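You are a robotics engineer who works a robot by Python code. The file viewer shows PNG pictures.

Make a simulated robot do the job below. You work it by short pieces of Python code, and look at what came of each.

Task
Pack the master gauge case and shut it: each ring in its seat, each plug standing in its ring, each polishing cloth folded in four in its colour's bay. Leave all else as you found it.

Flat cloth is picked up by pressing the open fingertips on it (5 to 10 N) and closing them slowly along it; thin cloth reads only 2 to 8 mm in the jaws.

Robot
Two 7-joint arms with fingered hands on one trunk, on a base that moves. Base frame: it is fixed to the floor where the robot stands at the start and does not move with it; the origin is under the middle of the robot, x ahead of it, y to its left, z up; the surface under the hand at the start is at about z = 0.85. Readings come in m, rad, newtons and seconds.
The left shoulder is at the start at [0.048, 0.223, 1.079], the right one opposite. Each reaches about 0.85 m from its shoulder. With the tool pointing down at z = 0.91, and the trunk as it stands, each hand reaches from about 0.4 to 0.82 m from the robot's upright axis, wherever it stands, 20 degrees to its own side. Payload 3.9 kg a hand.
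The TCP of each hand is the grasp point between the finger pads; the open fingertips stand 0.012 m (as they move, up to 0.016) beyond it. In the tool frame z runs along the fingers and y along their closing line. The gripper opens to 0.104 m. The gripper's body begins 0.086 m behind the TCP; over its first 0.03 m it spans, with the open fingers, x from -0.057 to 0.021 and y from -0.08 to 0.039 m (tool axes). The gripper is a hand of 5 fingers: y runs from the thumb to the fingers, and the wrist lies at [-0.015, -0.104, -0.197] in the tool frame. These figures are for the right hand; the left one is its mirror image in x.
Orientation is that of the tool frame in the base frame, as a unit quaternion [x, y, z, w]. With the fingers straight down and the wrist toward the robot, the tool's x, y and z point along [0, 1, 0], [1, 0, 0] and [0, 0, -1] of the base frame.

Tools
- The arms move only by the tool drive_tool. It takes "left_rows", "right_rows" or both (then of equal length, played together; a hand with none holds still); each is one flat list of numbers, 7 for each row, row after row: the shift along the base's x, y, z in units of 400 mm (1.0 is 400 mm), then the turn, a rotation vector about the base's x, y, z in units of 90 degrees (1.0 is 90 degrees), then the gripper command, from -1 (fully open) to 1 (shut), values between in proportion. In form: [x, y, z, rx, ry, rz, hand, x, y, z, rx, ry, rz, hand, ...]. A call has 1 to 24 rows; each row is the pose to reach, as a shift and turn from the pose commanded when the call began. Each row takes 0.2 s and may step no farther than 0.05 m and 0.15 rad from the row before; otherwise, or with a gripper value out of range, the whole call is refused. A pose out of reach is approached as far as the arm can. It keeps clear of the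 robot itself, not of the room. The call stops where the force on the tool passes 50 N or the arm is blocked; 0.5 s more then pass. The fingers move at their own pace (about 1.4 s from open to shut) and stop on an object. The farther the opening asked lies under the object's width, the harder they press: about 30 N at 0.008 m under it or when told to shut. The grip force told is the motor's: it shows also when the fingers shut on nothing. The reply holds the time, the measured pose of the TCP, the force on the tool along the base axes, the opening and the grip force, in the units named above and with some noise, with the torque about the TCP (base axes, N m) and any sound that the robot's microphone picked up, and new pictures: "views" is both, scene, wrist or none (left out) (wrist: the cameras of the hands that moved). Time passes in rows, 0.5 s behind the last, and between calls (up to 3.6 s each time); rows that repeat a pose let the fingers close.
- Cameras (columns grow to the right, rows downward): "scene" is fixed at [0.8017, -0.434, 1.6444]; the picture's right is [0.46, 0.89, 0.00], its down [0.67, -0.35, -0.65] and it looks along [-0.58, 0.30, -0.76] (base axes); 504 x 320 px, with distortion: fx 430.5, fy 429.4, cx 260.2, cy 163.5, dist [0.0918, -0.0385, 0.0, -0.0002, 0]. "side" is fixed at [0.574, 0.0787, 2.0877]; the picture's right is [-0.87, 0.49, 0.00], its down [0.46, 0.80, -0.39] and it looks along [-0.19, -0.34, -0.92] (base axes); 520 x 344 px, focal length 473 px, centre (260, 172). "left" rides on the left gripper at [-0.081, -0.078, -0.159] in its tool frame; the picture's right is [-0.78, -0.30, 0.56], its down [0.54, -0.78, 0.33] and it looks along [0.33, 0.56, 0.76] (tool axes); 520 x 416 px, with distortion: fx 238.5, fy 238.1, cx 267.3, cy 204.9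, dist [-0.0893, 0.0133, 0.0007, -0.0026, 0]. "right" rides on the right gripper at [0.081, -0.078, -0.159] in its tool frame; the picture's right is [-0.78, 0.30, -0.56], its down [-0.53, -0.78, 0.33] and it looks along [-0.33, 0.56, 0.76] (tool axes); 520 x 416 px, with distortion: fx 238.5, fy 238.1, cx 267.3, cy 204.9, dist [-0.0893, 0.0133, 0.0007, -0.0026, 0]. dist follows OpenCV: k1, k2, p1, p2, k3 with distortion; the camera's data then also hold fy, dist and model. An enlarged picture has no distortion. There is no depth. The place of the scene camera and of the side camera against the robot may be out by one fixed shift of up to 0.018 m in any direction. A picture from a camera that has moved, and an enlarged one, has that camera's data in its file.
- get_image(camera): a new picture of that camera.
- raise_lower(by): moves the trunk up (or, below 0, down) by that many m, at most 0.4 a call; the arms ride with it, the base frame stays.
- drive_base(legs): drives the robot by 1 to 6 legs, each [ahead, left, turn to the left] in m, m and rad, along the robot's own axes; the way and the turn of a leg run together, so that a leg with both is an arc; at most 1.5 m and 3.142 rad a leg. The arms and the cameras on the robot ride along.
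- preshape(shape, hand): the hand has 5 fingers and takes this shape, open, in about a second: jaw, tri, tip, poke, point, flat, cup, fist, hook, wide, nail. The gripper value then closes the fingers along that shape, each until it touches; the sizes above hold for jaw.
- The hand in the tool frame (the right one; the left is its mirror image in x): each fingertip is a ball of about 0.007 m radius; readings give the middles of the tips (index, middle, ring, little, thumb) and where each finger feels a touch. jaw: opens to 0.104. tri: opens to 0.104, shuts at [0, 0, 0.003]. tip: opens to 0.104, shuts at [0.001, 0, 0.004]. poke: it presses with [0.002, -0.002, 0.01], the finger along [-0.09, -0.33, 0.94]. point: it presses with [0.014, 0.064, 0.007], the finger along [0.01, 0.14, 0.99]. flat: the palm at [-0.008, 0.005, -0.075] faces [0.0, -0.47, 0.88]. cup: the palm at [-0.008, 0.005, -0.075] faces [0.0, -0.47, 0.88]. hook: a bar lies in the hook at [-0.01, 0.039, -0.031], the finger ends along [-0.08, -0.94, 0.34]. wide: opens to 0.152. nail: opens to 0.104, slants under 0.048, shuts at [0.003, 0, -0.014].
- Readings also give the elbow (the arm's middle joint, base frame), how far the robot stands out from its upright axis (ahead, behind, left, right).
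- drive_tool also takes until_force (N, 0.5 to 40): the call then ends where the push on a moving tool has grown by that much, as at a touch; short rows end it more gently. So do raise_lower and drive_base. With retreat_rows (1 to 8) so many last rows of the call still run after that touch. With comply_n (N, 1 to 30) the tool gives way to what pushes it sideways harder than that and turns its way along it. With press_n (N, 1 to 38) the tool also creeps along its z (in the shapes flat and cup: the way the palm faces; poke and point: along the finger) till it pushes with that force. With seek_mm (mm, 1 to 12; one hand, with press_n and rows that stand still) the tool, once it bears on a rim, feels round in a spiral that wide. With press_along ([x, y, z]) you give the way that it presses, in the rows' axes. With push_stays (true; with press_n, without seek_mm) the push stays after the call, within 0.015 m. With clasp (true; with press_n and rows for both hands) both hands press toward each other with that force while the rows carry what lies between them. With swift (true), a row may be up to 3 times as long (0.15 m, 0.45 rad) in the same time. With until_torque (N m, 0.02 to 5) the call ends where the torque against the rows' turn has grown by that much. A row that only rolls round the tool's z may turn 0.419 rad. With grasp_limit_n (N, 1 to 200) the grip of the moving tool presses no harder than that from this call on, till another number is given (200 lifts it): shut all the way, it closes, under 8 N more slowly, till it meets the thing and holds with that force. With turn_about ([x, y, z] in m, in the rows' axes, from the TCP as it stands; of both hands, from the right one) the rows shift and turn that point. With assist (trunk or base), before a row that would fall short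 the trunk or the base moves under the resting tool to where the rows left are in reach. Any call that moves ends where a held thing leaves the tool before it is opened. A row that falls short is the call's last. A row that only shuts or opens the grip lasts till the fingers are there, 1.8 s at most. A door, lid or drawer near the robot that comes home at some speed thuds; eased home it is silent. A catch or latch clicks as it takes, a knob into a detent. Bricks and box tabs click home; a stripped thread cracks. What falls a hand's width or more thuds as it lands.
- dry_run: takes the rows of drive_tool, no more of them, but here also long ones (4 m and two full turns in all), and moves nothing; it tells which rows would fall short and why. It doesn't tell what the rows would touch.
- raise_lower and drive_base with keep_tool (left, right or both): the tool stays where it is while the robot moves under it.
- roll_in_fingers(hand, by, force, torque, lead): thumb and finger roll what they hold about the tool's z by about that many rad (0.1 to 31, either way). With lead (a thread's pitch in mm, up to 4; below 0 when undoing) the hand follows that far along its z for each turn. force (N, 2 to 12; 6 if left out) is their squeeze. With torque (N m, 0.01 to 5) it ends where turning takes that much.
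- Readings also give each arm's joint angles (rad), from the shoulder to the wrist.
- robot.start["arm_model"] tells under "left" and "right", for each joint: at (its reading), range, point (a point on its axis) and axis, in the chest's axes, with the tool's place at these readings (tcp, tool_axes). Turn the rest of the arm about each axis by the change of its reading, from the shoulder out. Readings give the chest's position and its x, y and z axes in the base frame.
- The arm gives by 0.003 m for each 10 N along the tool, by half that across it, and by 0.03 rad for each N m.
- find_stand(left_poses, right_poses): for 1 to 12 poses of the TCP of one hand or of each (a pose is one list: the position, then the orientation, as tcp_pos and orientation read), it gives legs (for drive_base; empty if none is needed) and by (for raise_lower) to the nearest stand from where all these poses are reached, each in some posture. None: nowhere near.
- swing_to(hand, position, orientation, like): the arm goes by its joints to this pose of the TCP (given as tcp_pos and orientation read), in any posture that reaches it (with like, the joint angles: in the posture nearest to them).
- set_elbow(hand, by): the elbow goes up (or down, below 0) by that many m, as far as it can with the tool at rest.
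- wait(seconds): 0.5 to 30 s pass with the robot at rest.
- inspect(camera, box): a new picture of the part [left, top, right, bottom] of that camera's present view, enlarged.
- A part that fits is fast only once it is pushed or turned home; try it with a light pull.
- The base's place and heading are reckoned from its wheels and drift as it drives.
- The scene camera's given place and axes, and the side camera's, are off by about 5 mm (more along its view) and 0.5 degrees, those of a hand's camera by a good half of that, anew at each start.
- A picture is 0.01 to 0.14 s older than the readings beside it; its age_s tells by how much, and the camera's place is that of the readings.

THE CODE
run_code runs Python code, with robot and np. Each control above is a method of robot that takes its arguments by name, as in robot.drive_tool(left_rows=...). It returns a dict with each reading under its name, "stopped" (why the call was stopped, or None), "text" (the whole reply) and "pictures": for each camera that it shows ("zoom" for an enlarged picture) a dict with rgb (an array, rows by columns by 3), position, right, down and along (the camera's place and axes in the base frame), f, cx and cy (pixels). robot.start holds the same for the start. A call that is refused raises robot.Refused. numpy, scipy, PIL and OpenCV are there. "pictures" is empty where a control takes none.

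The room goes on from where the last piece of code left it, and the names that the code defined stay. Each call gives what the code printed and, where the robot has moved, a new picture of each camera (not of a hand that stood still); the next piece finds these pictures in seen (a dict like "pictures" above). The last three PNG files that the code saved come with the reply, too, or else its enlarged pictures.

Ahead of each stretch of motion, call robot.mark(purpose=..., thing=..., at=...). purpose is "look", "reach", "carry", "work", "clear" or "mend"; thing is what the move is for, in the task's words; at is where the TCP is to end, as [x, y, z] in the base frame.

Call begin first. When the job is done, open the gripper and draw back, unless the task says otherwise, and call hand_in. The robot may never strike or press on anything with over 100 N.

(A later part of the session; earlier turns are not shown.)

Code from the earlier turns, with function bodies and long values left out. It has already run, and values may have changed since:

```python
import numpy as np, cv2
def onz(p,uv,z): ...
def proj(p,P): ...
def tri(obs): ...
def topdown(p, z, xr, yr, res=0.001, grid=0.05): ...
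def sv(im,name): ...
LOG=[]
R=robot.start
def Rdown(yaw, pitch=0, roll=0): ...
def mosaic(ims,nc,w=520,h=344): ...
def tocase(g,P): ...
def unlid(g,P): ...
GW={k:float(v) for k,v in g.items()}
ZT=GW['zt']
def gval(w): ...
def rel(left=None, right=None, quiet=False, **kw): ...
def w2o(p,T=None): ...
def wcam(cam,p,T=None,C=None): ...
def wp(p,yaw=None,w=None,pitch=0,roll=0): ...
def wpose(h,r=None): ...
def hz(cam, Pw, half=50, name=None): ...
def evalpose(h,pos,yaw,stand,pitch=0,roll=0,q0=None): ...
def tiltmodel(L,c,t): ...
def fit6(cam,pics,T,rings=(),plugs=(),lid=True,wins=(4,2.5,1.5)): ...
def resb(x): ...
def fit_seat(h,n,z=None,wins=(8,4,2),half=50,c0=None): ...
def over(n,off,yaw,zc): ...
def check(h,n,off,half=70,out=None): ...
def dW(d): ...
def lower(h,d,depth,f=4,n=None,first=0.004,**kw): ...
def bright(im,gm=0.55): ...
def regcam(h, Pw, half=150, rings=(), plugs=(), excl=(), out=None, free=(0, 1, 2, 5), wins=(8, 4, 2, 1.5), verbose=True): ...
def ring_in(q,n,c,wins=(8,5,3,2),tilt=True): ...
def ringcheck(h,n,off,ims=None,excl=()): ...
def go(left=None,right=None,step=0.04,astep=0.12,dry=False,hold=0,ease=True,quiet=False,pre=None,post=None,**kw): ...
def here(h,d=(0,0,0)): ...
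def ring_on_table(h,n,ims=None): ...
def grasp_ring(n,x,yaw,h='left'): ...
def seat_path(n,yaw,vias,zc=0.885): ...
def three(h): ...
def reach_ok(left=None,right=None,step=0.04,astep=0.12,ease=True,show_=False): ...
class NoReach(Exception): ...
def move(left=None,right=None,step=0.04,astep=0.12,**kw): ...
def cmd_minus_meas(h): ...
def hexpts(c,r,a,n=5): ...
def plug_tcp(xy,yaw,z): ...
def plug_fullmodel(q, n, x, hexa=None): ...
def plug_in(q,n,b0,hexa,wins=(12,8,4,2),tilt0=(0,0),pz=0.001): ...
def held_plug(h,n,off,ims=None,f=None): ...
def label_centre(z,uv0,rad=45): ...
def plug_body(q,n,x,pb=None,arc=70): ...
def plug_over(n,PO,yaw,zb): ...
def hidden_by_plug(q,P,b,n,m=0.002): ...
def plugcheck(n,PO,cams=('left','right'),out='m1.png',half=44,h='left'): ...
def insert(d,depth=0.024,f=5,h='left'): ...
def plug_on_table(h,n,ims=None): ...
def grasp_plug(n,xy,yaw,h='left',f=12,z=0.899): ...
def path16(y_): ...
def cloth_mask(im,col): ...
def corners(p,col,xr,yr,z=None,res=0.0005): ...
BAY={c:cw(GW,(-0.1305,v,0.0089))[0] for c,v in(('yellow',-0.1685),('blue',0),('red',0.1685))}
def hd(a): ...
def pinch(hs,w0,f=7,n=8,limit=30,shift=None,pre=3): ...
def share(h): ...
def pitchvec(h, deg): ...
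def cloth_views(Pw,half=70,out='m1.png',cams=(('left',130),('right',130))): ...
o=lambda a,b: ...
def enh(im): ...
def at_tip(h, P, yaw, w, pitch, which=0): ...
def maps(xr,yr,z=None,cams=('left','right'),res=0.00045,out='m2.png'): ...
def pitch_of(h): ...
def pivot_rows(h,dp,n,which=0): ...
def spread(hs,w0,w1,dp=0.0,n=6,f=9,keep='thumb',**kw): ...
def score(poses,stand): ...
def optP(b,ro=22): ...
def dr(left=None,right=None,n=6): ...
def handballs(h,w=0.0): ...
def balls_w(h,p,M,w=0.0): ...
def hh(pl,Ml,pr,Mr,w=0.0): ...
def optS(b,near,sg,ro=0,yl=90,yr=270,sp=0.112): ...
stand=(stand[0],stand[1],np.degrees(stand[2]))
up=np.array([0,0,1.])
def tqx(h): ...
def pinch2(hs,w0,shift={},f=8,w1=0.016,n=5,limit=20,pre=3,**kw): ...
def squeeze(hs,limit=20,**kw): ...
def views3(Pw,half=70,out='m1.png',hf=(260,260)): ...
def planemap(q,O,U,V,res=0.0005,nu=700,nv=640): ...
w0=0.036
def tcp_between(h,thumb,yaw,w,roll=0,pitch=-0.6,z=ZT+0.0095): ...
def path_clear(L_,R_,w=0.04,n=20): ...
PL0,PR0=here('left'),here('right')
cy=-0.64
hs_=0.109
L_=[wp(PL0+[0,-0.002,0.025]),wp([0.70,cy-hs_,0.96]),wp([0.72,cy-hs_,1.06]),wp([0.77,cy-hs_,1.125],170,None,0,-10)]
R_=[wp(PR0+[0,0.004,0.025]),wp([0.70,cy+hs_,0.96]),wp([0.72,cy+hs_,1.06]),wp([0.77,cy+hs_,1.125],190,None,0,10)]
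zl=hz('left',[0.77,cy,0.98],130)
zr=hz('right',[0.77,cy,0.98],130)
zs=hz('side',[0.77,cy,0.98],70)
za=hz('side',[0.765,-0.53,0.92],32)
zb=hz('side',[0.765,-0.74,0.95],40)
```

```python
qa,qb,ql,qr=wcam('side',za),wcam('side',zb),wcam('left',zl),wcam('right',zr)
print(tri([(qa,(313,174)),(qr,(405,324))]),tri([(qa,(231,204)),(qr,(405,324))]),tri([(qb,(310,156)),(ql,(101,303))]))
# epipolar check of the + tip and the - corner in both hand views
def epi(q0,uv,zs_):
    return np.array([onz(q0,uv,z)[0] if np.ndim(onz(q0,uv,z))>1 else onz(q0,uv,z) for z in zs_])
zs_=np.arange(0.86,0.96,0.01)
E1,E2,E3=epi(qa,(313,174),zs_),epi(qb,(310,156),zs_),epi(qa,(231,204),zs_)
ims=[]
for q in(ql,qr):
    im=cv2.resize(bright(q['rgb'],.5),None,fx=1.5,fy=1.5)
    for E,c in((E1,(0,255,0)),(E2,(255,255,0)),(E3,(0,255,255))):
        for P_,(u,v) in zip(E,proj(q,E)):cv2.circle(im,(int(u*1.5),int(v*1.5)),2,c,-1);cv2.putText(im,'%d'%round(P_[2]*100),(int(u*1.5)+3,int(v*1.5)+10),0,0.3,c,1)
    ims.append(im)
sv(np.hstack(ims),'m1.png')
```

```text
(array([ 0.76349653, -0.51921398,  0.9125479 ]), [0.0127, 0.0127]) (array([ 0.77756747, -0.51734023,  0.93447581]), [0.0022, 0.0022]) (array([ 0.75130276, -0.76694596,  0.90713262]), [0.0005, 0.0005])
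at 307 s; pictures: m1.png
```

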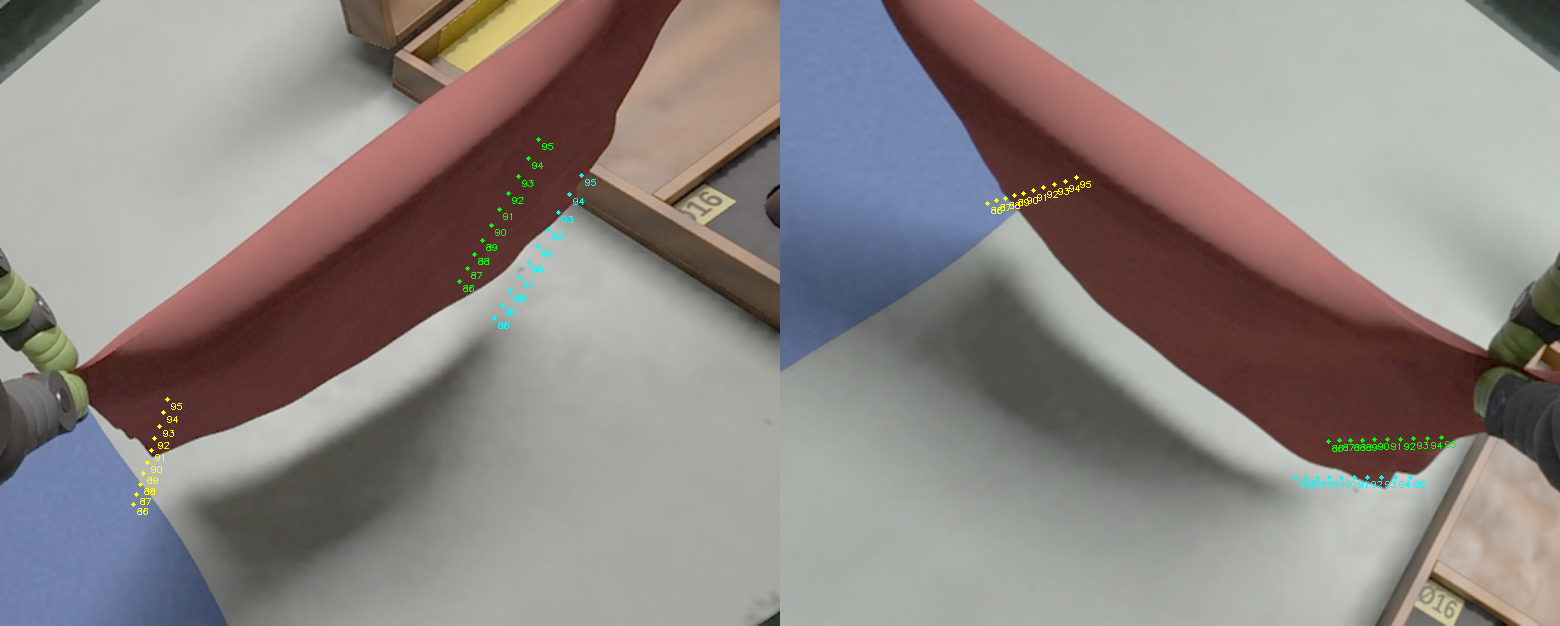

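```python
def slay(C,th,hs_,pitch_end,tw=10,ro=10):
    u=hd(th);d=hd(th-90);out={}
    for h,sg in(('left',-1),('right',1)):
        out[h]=[(np.r_[C+s*d+sg*hs_*u,z],th+90+sg*tw,p_,sg*ro) for s,z,p_ in((-0.06,1.075,0),(0.06,0.945,0),(-0.025,0.885,pitch_end),(-0.018,0.868,pitch_end))]
    return out
for C_ in((0.76,-0.635),(0.73,-0.635)):
  for th in(50,40,30):
    o_=slay(np.array(C_),th,0.11,20)
    for h in o_:
        E=[evalpose(h,p,y_,stand,p_,r_) for p,y_,p_,r_ in o_[h]]
        print(C_,th,h,'err',max(e['err'] for e in E),'ext',[float(e['ext']) for e in E],'lim',[float(e['lim']) for e in E],'self',min(e['self'] for e in E))
    for h,sg in(('left',-1),('right',1)):
        e=evalpose(h,np.r_[np.array(C_)+sg*0.052*hd(th+90),0.862],th+180+sg*8,stand,0,sg*22);print('    fold2',h,e['err'],e['ext'],e['lim'],e['self'])
```

```text
(0.76, -0.635) 50 left err 0.0001 ext [0.578, 0.5, 0.561, 0.564] lim [0.63, 0.94, 0.76, 0.75] self 0.128
(0.76, -0.635) 50 right err 0.0001 ext [0.352, 0.334, 0.385, 0.395] lim [0.08, 0.0, 0.26, 0.28] self 0.129
    fold2 left 0.0 0.428 0.4 0.117
    fold2 right 0.0001 0.58 0.68 0.121
(0.76, -0.635) 40 left err 0.0002 ext [0.605, 0.539, 0.597, 0.599] lim [0.49, 0.8, 0.61, 0.6] self 0.116
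(0.76, -0.635) 40 right err 0.0001 ext [0.345, 0.357, 0.399, 0.41] lim [0.0, 0.0, 0.05, 0.07] self 0.117
    fold2 left 0.0 0.422 0.56 0.128
    fold2 right 0.0001 0.552 0.8 0.132
(0.76, -0.635) 30 left err 0.0023 ext [0.63, 0.577, 0.63, 0.631] lim [0.24, 0.67, 0.24, 0.15] self 0.107
(0.76, -0.635) 30 right err 0.0001 ext [0.347, 0.388, 0.421, 0.432] lim [0.0, 0.0, 0.0, 0.0] self 0.087
    fold2 left 0.0 0.422 0.71 0.137
    fold2 right 0.0001 0.524 0.9 0.143
(0.73, -0.635) 50 left err 0.0002 ext [0.607, 0.529, 0.589, 0.591] lim [0.52, 0.91, 0.66, 0.65] self 0.12
(0.73, -0.635) 50 right err 0.0 ext [0.38, 0.356, 0.406, 0.414] lim [0.15, 0.06, 0.32, 0.34] self 0.128
    fold2 left 0.0 0.451 0.46 0.116
    fold2 right 0.0002 0.608 0.57 0.114
(0.73, -0.635) 40 left err 0.0028 ext [0.631, 0.568, 0.624, 0.626] lim [0.14, 0.77, 0.4, 0.35] self 0.107
(0.73, -0.635) 40 right err 0.0001 ext [0.373, 0.378, 0.418, 0.428] lim [0.0, 0.0, 0.11, 0.14] self 0.117
    fold2 left 0.0 0.445 0.62 0.126
    fold2 right 0.0001 0.579 0.7 0.124
(0.73, -0.635) 30 left err 0.0222 ext [0.631, 0.606, 0.631, 0.631] lim [0.1, 0.62, 0.1, 0.1] self 0.104
(0.73, -0.635) 30 right err 0.0001 ext [0.373, 0.407, 0.439, 0.449] lim [0.0, 0.0, 0.0, 0.0] self 0.094
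    fold2 left 0.0 0.446 0.78 0.135
    fold2 right 0.0001 0.551 0.82 0.135
at 307 s; pictures: none, as the robot has not moved
```

```python
def boxd(P,lo,hi):
    lo,hi=np.array(lo),np.array(hi);q=np.maximum(lo-P,P-hi);return np.linalg.norm(np.maximum(q,0),axis=1)+np.minimum(q.max(1),0)
def case_clear(h,p,M,w=0.0,al=None):
    g=dict(GW);A,r_=balls_w(h,p,M,w);Q=tocase(g,A);t=0.007
    if al is not None:g['al']=al
    walls=[((g['ub'],-g['vh'],0),(g['ub']+t,g['vh'],g['hw'])),((g['ud']-t/2,-g['vh'],0),(g['ud']+t/2,g['vh'],g['hw'])),((g['uf']-t,-g['vh'],0),(g['uf'],g['vh'],g['hw']))]
    for v in(-g['vh']+t/2,-g['vb'],g['vb'],g['vh']-t/2):walls.append(((g['ub'],v-t/2,0),(g['ud'] if abs(v)<0.1 else g['uf'],v+t/2,g['hw'])))
    dw=min((boxd(Q,*b)-r_).min() for b in walls)
    dp=min((boxd(Q,(-0.016,k*g['sp']-0.016,0),(0.016,k*g['sp']+0.016,0.066))-r_).min() for k in range(-2,3))
    U=unlid(g,Q);dl=(boxd(U,(g['ub'],-g['vh'],g['hw']),(g['uf'],g['vh'],g['hw']+g['hl']))-r_).min()
    return round(dw,3),round(dp,3),round(dl,3)
for near in('right','left'):
  for ro in(10,15,20):
    for sg in(1,-1):
        P=optS(BAY['red'],near,sg,ro,90,265,0.104)
        cc=np.array([case_clear(h,p,Rdown(y_,0,r_)) for h,p,y_,r_ in P]).min(0)
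        hh_=hh(P[0][1],Rdown(P[0][2],0,P[0][3]),P[1][1],Rdown(P[1][2],0,P[1][3]))
        print(near,ro,sg,'wall,plug,lid',cc,'hh',round(hh_,3),[np.round(score(P,s_),3)[[0,1,3,4]].tolist() for s_ in((1.14,-0.45,140),(1.12,-0.43,145))])
```

```text
right 10 1 wall,plug,lid [0.    0.042 0.014] hh 0.021 [[0.02, 0.631, 0.087, 0.1], [0.004, 0.631, 0.08, 0.07]]
right 10 -1 wall,plug,lid [0.001 0.047 0.011] hh 0.021 [[0.005, 0.631, 0.102, 0.12], [0.0, 0.613, 0.099, 0.26]]
right 15 1 wall,plug,lid [0.    0.038 0.02 ] hh 0.018 [[0.011, 0.631, 0.085, 0.1], [0.001, 0.628, 0.083, 0.14]]
right 15 -1 wall,plug,lid [0.    0.042 0.017] hh 0.018 [[0.0, 0.624, 0.106, 0.33], [0.0, 0.605, 0.102, 0.29]]
right 20 1 wall,plug,lid [0.    0.033 0.025] hh 0.015 [[0.002, 0.631, 0.087, 0.14], [0.0, 0.621, 0.087, 0.19]]
right 20 -1 wall,plug,lid [0.    0.038 0.022] hh 0.015 [[0.0, 0.611, 0.108, 0.36], [0.0, 0.597, 0.104, 0.32]]
left 10 1 wall,plug,lid [0.002 0.044 0.011] hh 0.02 [[0.078, 0.631, 0.093, 0.09], [0.046, 0.631, 0.091, 0.1]]
left 10 -1 wall,plug,lid [0.002 0.046 0.008] hh 0.02 [[0.063, 0.631, 0.089, 0.09], [0.031, 0.631, 0.095, 0.1]]
left 15 1 wall,plug,lid [0.002 0.041 0.017] hh 0.018 [[0.069, 0.631, 0.094, 0.09], [0.036, 0.631, 0.092, 0.1]]
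left 15 -1 wall,plug,lid [0.002 0.041 0.014] hh 0.018 [[0.053, 0.631, 0.089, 0.09], [0.02, 0.631, 0.1, 0.1]]
left 20 1 wall,plug,lid [0.002 0.037 0.024] hh 0.015 [[0.06, 0.631, 0.096, 0.09], [0.027, 0.631, 0.092, 0.1]]
left 20 -1 wall,plug,lid [0.002 0.037 0.02 ] hh 0.015 [[0.078, 0.631, 0.108, 0.0], [0.011, 0.631, 0.103, 0.11]]
at 307 s; pictures: none, as the robot has not moved
```

```python
hs_=0.1095
path=[(0.742,1.095),(0.742,1.068),(0.775,1.032),(0.848,0.950)]
robot.mark(purpose='work',thing='red polishing cloth',at=w2o([path[-1][0],cy+hs_,path[-1][1]]).tolist())
L_=[wp([x,cy-hs_,z],172,None,0,-10) for x,z in path];R_=[wp([x,cy+hs_,z],188,None,0,10) for x,z in path]
move(L_,R_,step=0.018)
PP=maps((0.66,0.92),(-0.81,-0.47),z=ZT+0.002,cams=('side','left','right'),res=0.00065)
views3([0.8,cy,0.86],70,hf=(200,200))
```

```text
left tcp [ 0.8851 -0.7488  0.9487] yaw 170.0 z [ 0.032  0.173 -0.984] F [0.3, 0.0, -0.7] w 0.0019 grip 19.9 elbow [1.1071, -1.0864, 1.0982] q [0.764, 0.789, -1.082, 2.164, 0.567, -1.281, 1.11]
right tcp [ 0.8958 -0.5304  0.9505] yaw -174.1 z [ 0.019 -0.175 -0.984] F [0.1, -1.0, -0.6] w 0.0049 grip 9.1 elbow [1.1147, -0.1945, 1.1039] q [0.775, 0.812, -1.108, 2.208, 0.541, -1.314, 1.192]
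left joints allow a turn about the tool's z of: [3.84, -1.92] | right joints allow a turn about the tool's z of: [1.745, -4.014] | robot x, y, heading: [1.2944, -0.6449, 3.135] | chest position: [1.3246, -0.646, 1.266]
at 313 s; pictures: scene, right, left, side, m2.png, m1.png
```

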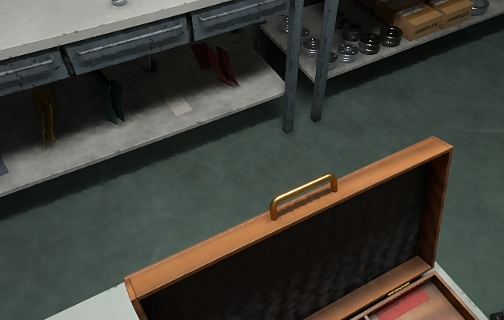

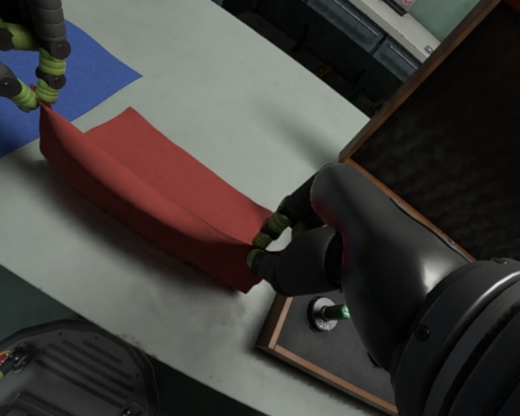

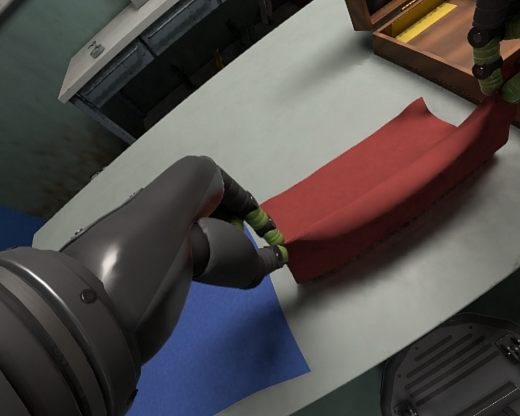

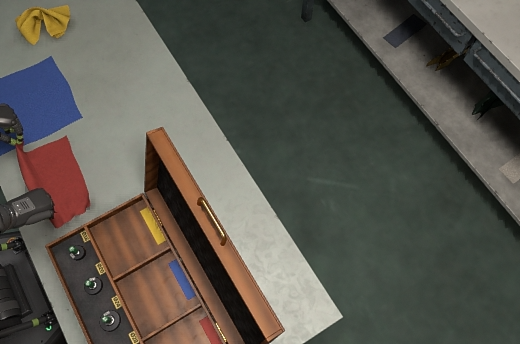

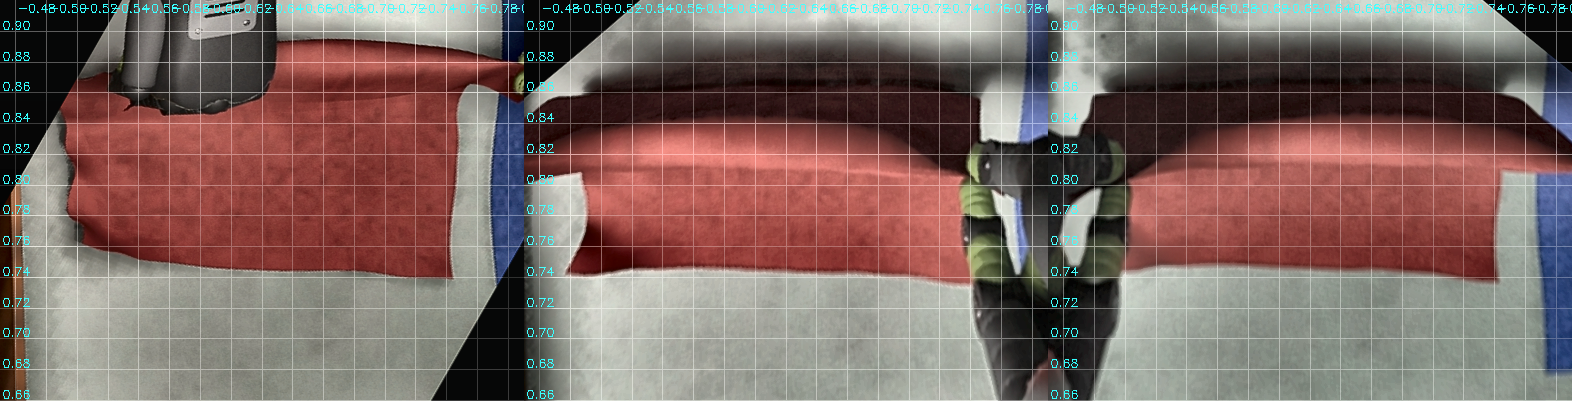

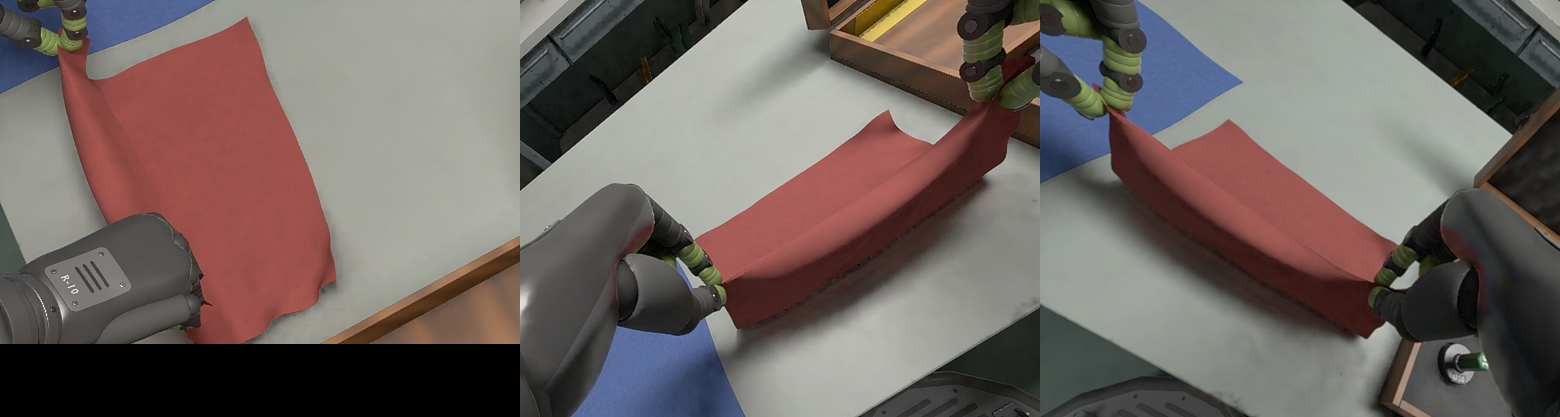

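```python
path=[(0.822,0.931,6),(0.794,0.899,14),(0.783,0.884,18),(0.789,0.871,18)]
robot.mark(purpose='work',thing='red polishing cloth',at=w2o([path[-1][0],cy+hs_,path[-1][1]]).tolist())
L_=[wp([x-0.003,cy-hs_,z],174,None,p_,-10) for x,z,p_ in path];R_=[wp([x+0.003,cy+hs_,z],186,None,p_,10) for x,z,p_ in path]
print(path_clear(L_,R_,0))
move(L_,R_,step=0.016,astep=0.08)
PP=maps((0.70,0.92),(-0.81,-0.47),z=ZT+0.003,cams=('left','right'),res=0.00045)
views3([0.8,cy,0.86],60,hf=(200,200))
```

```text
0.07256606447019073
left tcp [ 0.8277 -0.7477  0.8695] yaw 171.5 z [-0.276  0.219 -0.936] F [-0.1, 0.9, -0.1] w 0.0019 grip 19.8 elbow [1.1471, -1.0676, 1.0468] q [0.517, 0.719, -1.084, 1.92, -0.005, -0.866, 1.225]
right tcp [ 0.8425 -0.5289  0.8722] yaw -176.4 z [-0.294 -0.19  -0.937] F [-0.7, 0.6, 0.2] w 0.0049 grip 9.3 elbow [1.1603, -0.2118, 1.0499] q [0.525, 0.745, -1.141, 1.974, -0.08, -0.953, 1.349]
left joints allow a turn about the tool's z of: [5.76, -1.92] | right joints allow a turn about the tool's z of: [1.745, -5.76] | robot x, y, heading: [1.2944, -0.6449, 3.135] | chest position: [1.3256, -0.6466, 1.2667]
at 316 s; pictures: scene, right, left, side, m2.png, m1.png
```

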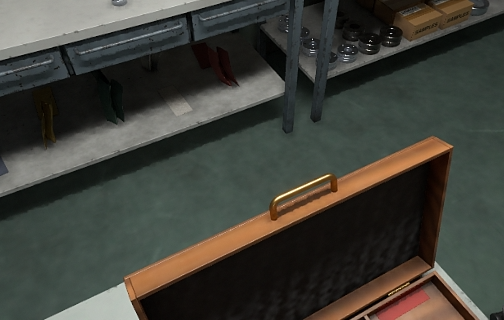

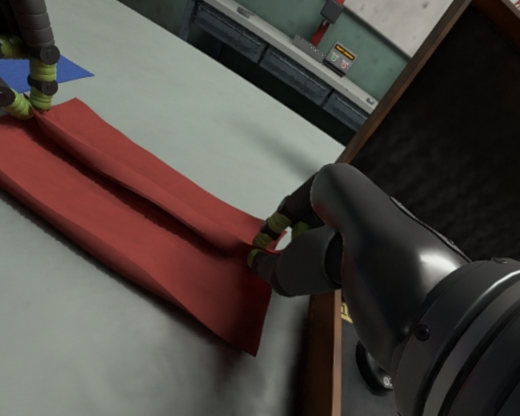

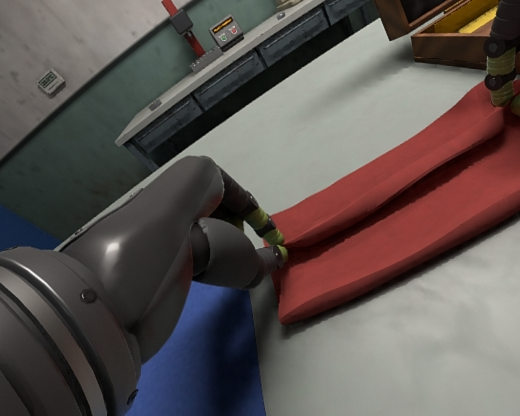

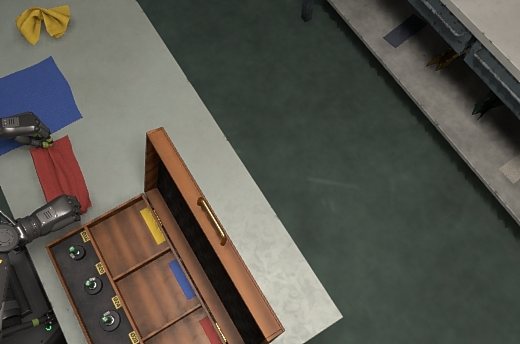

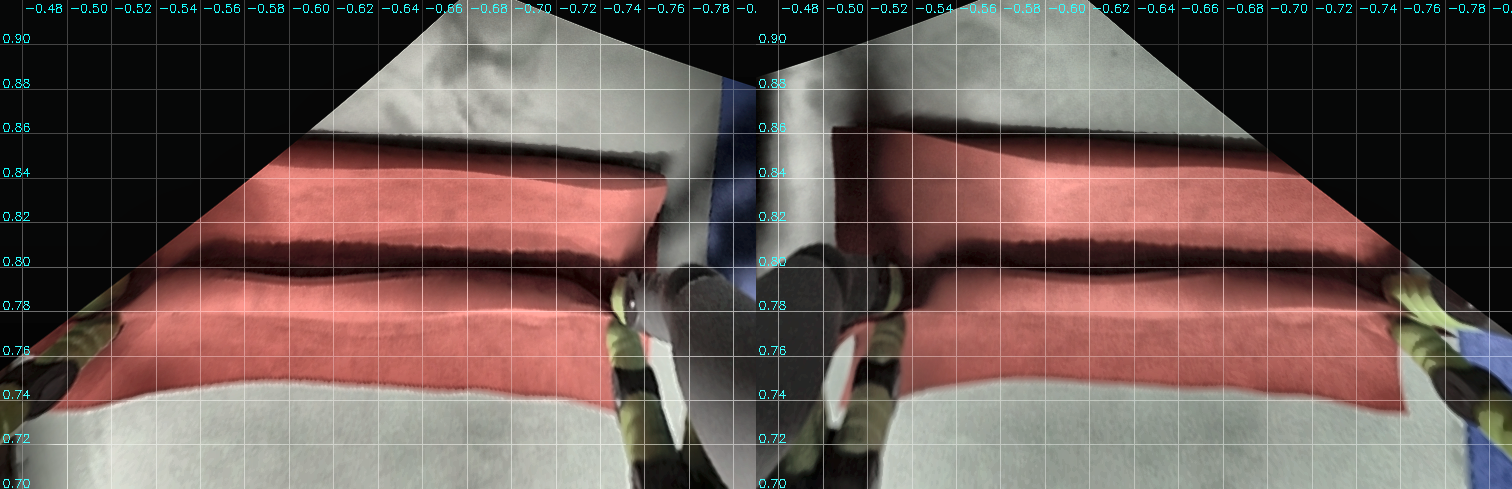

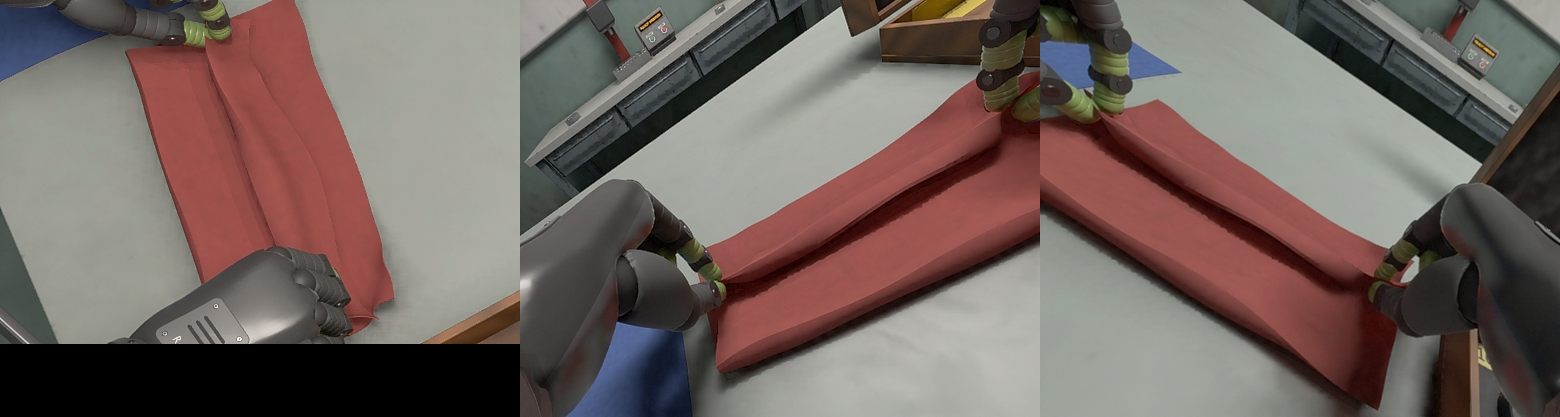

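```python
zs=hz('side',[0.80,-0.64,ZT],52);q=wcam('side',zs)
sv(enh(topdown(q,ZT+0.004,(0.70,0.90),(-0.81,-0.47),0.00028,0.02)),'m1.png')
sv(mosaic([bright(hz(h,here(h,(0.01,0,-0.01)),80)['rgb'],.5) for h in('left','right')]+[bright(hz(h,here(o_,(0.01,0,-0.01)),60)['rgb'],.5) for h,o_ in(('right','left'),('left','right'))],2,h=520),'m2.png')
print(here('left'),here('right'))
```

```text
[ 0.78786863 -0.74937456  0.8695    ] [ 0.79352564 -0.53014756  0.8722    ]
at 316 s; pictures: m1.png, m2.png
```

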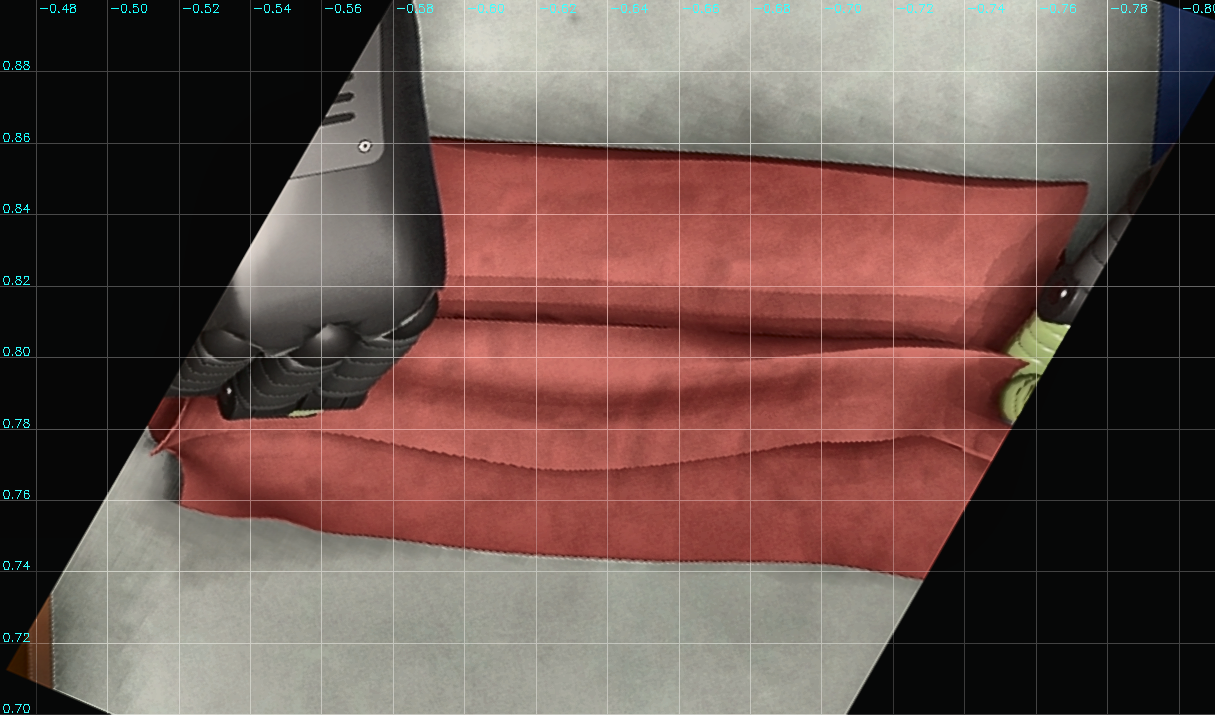

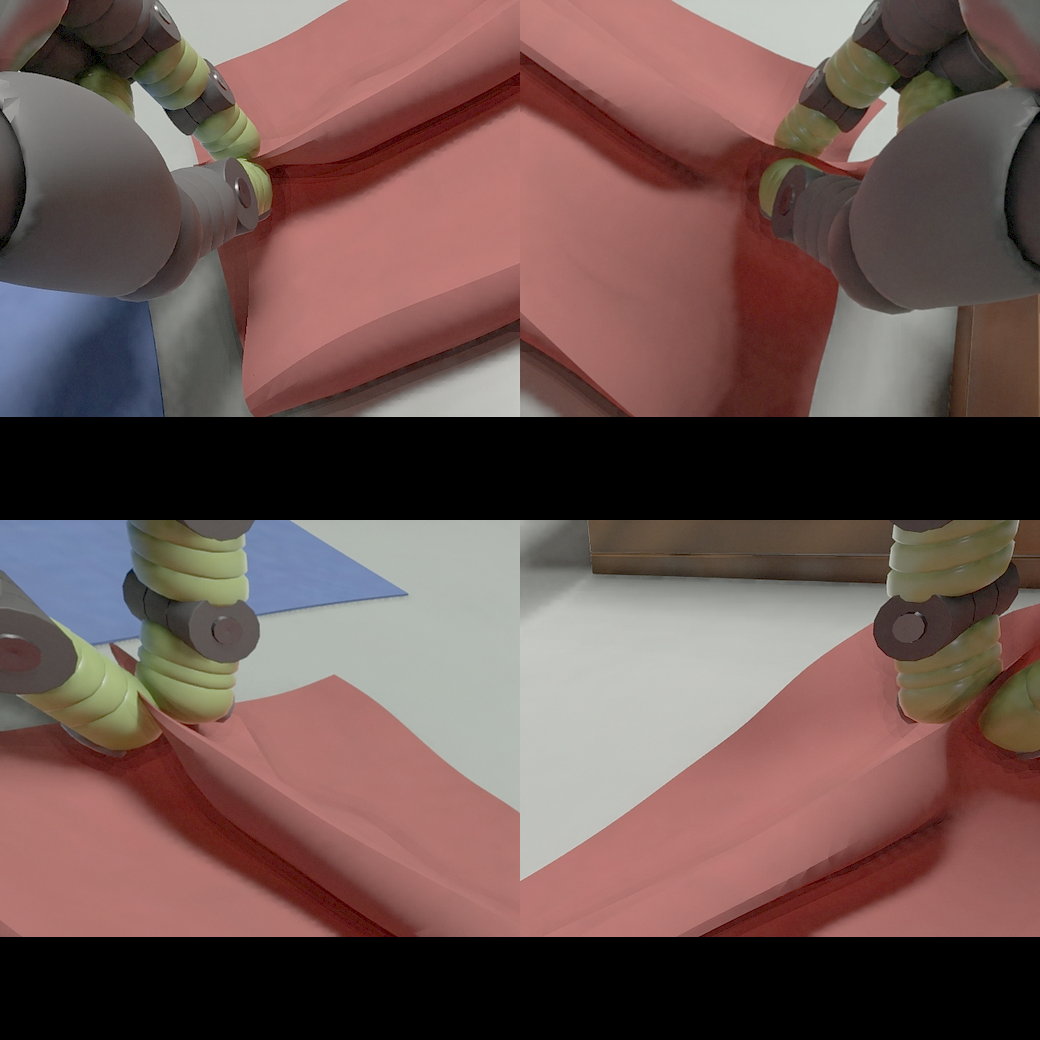

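```python
PL0,PR0=here('left'),here('right')
robot.mark(purpose='clear',thing='red polishing cloth',at=w2o(PR0+[-0.01,0.005,0.04]).tolist())
go([wp([PL0[0]-0.005,PL0[1],0.8685],174,None,0,-10)],[wp([PR0[0]-0.004,PR0[1],0.8685],186,None,0,10)],astep=0.09,quiet=True,post={'left':gval(0.02),'right':gval(0.02)})
PL0,PR0=here('left'),here('right')
go([wp(PL0+[-0.006,0,0.003],174,0.04,0,-10),wp(PL0+[-0.008,-0.002,0.04],170,0.042,0,-8)],[wp(PR0+[-0.006,0,0.003],186,0.04,0,10),wp(PR0+[-0.004,0.002,0.04],190,0.042,0,8)],step=0.015)
PP=maps((0.70,0.92),(-0.81,-0.47),z=ZT+0.003,cams=('left','right'),res=0.00045)
views3([0.8,cy,0.86],60,hf=(200,200))
```

```text
left tcp [ 0.8122 -0.7483  0.9082] yaw 167.6 z [ 0.031  0.14  -0.99 ] F [-0.1, 0.6, 0.4] w 0.0412 grip 0.1 elbow [1.0783, -1.0614, 1.097] q [0.845, 0.695, -1.148, 1.841, 0.621, -1.1, 0.941]
right tcp [ 0.8344 -0.5264  0.9059] yaw -172.4 z [ 0.022 -0.139 -0.99 ] F [-0.1, -0.7, -0.3] w 0.0376 grip 0.0 elbow [1.0966, -0.2147, 1.0944] q [0.815, 0.73, -1.162, 1.922, 0.55, -1.148, 1.058]
left joints allow a turn about the tool's z of: [3.316, -2.443] | right joints allow a turn about the tool's z of: [2.094, -3.665] | robot x, y, heading: [1.2943, -0.6449, 3.135] | chest position: [1.3249, -0.6463, 1.2655]
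at 320 s; pictures: scene, right, left, side, m2.png, m1.png
```

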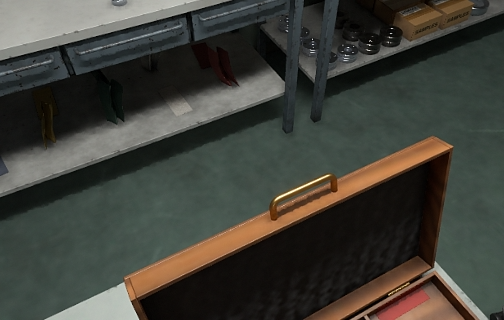

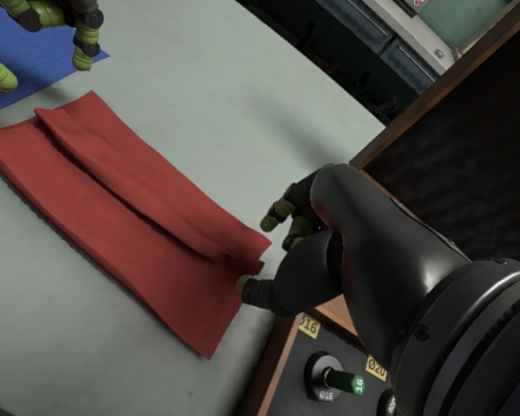

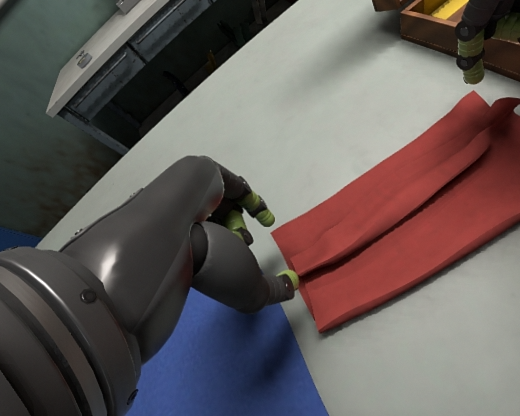

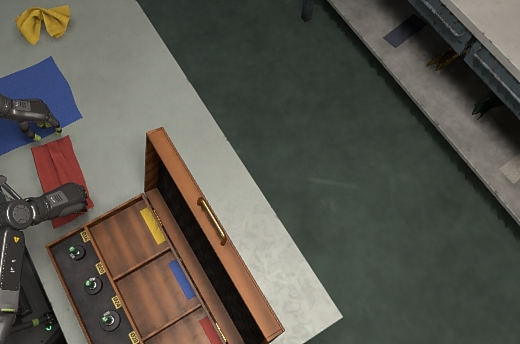

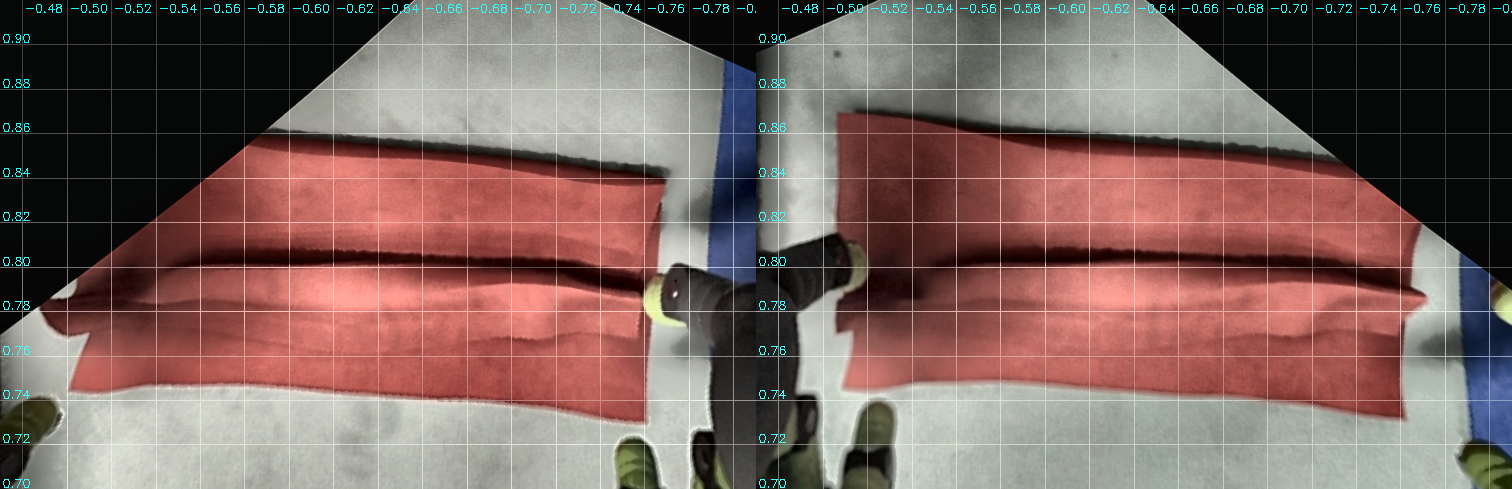

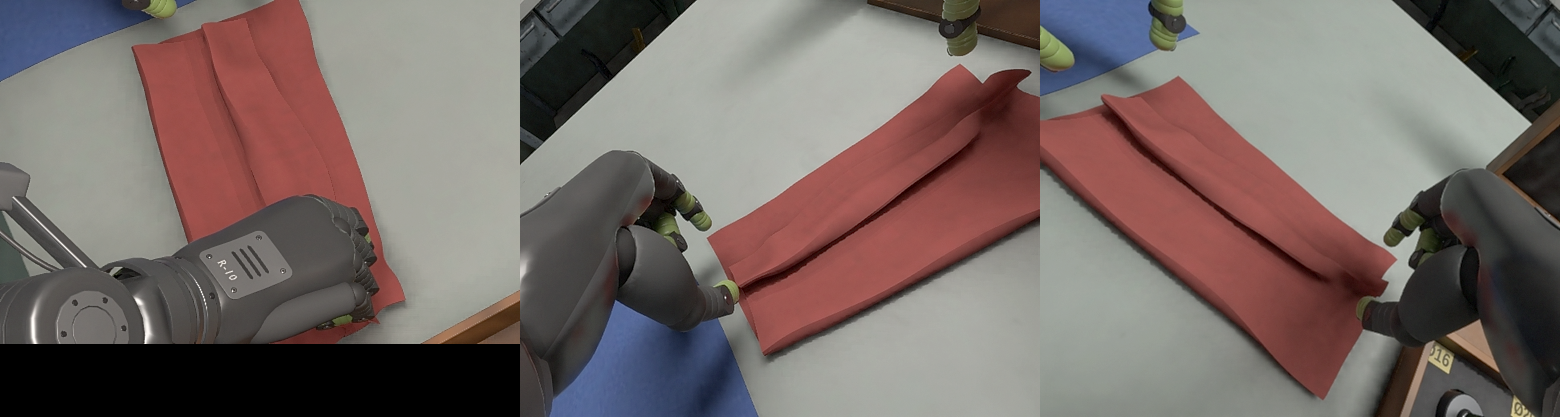

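```python
for L in LOG:
    if 234<L.get('time',0)<252: print(L['time'],L['left_tcp_pos'],L['left_contact_force'],L['left_gripper_width'],L['left_grip_force'],L['left_fingertips'][0],L['left_fingertips'][4],L['right_contact_force'])
zs=hz('side',[0.80,-0.64,ZT],52);q=wcam('side',zs)
sv(enh(topdown(q,ZT+0.004,(0.70,0.90),(-0.81,-0.47),0.00028,0.02)),'m1.png')
sv(mosaic([enh(hz(h,P_,70)['rgb']) for h,P_ in(('left',[0.79,-0.75,ZT]),('right',[0.79,-0.52,ZT]),('right',[0.79,-0.75,ZT]),('left',[0.79,-0.52,ZT]))],2,h=416),'m2.png')
```

```text
235.4 [0.781, -0.7288, 0.9304] [-0.1, -0.4, 0.3] 0.041 0.1 [0.0005, 0.0281, 0.0035] [-0.001, -0.0284, 0.0031] [-0.2, -0.9, -1.0]
237.1 [0.8257, -0.7369, 0.8712] [0.0, 0.6, -0.7] 0.0264 0.1 [-0.0005, 0.0223, 0.0054] [0.0002, -0.0234, 0.0034] [-0.5, 0.5, 0.0]
239.2 [0.802, -0.7367, 0.8667] [0.0, 0.3, 4.0] 0.0298 0.1 [-0.0001, 0.0212, 0.0043] [0.0002, -0.0234, 0.0034] [0.6, 0.5, 2.4]
240.6 [0.8035, -0.7362, 0.863] [1.6, -0.1, 9.1] 0.0301 0.1 [-0.0001, 0.0218, 0.0039] [0.0002, -0.0234, 0.0034] [0.8, 1.0, 8.1]
242.8 [0.7891, -0.7333, 0.8624] [-2.2, 0.8, 7.2] 0.0412 6.2 [-0.0013, 0.0257, 0.0032] [-0.0013, -0.0205, 0.0013] [0.1, -0.8, 5.7]
247.6 [0.7907, -0.7329, 0.862] [-0.4, 0.2, 5.9] 0.073 0.0 [0.0001, 0.0447, 0.0039] [-0.0006, -0.0416, 0.0037] [-0.3, -0.6, 2.4]
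251.0 [0.793, -0.7327, 0.9377] [1.2, 0.2, 0.1] 0.0596 0.0 [0.0006, 0.0381, 0.0039] [0.0008, -0.0373, 0.0035] [-1.1, 0.7, 0.2]
at 320 s; pictures: m1.png, m2.png
```

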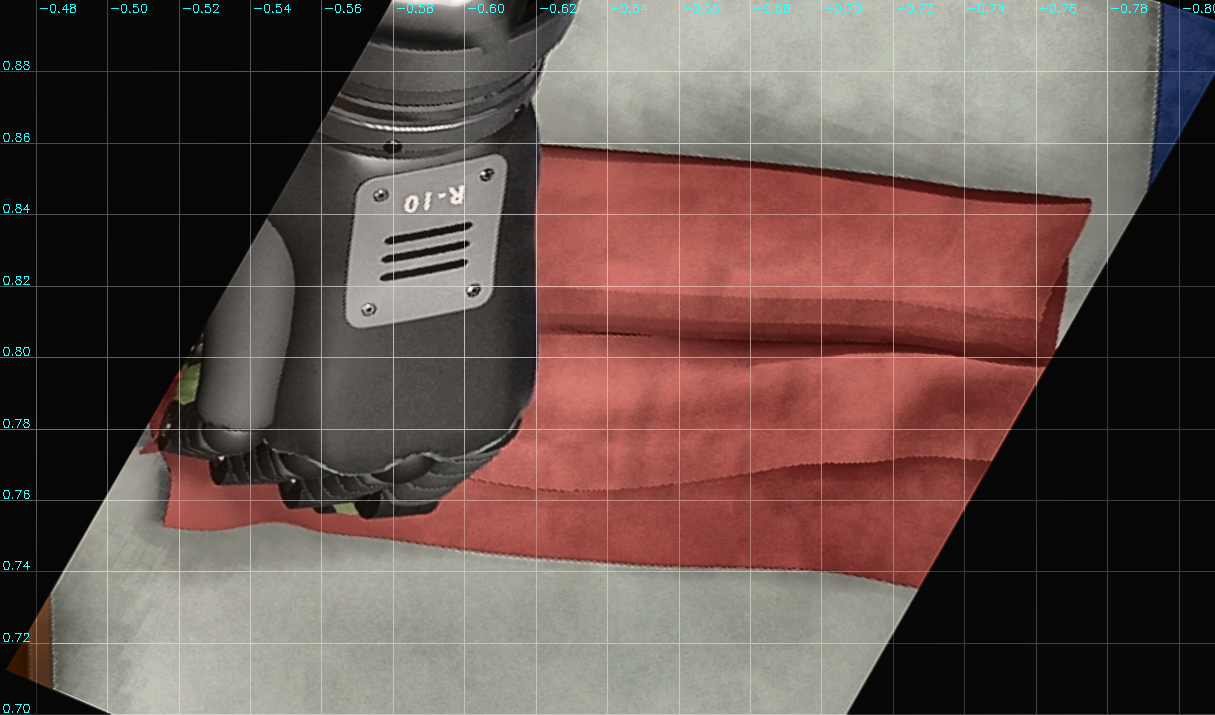

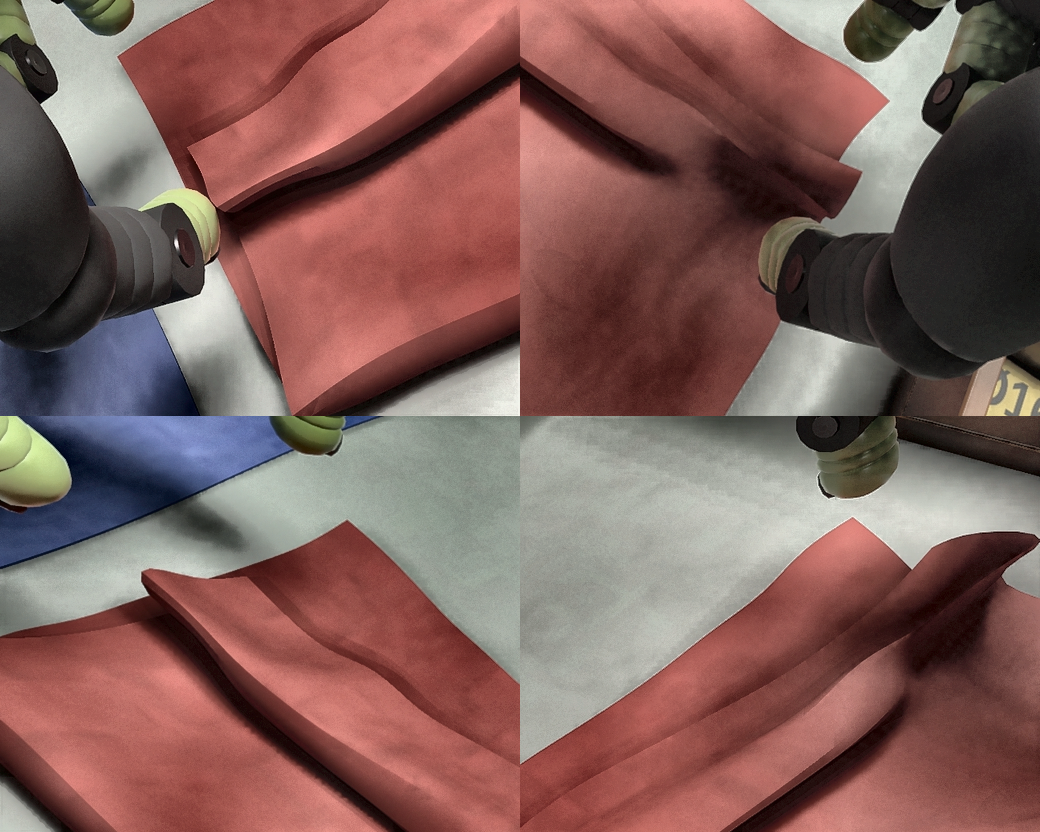

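```python
w0=0.034
TL=tcp_between('left',(0.827,-0.731),171,w0,-15,0.0);TR=tcp_between('right',(0.830,-0.566),183,w0,15,0.0)
print(TL,TR,hh(TL,Rdown(171,0,-15),TR,Rdown(183,0,15),w0))
robot.mark(purpose='work',thing='red polishing cloth',at=w2o(TR).tolist())
L_=[wp(TL+[-0.003,-0.002,0.028],171,w0,0,-14),wp(TL+0.002*up,171,w0,0,-15)];R_=[wp(TR+[-0.002,0.004,0.03],184,w0,0,14),wp(TR+0.002*up,183,w0,0,15)]
c_=path_clear(L_,R_);print('clear',c_)
if c_>0.015:
    move(L_,R_,step=0.018,astep=0.1,quiet=True)
    g0=gval(w0);rel(left=[(0,0,0,g0)]*3,right=[(0,0,0,g0)]*3,press_n=3,press_along=[0,0,-1],quiet=True)
    for h in('left','right'):share(h);print(h,wpose(h)[0].round(4),pitch_of(h))
    sv(mosaic([bright(hz(h,here(h),90)['rgb'],.6) for h in('left','right')]+[bright(hz(h,here(o_),70)['rgb'],.6) for h,o_ in(('right','left'),('left','right'))],2,h=416),'m2.png')
```

```text
[ 0.80247098 -0.72784871  0.86192352] [ 0.80527595 -0.56657004  0.86192352] 0.04230879174812642
clear 0.041606188406683856
left F tool [-1.2  1.2 -1.4] torque tool [ 0.022  0.004 -0.037] tips z [0.8581 0.8603] [0.0001, 0.0237, 0.0047] [-0.0003, -0.0244, 0.0026] None
left [ 0.8027 -0.73    0.8627] -0.029325528362929912
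right F tool [ 0.2  0.4 -3. ] torque tool [ 0.083 -0.009  0.001] tips z [0.8594 0.8598] [0.0001, 0.0239, 0.0033] [-0.0005, -0.0234, 0.0026] [None, None, None, None, [-0.0052, -0.0256, 0.0123]]
right [ 0.8062 -0.5671  0.8625] 0.2553545729024625
at 322 s; pictures: scene, right, left, side, m2.png
```

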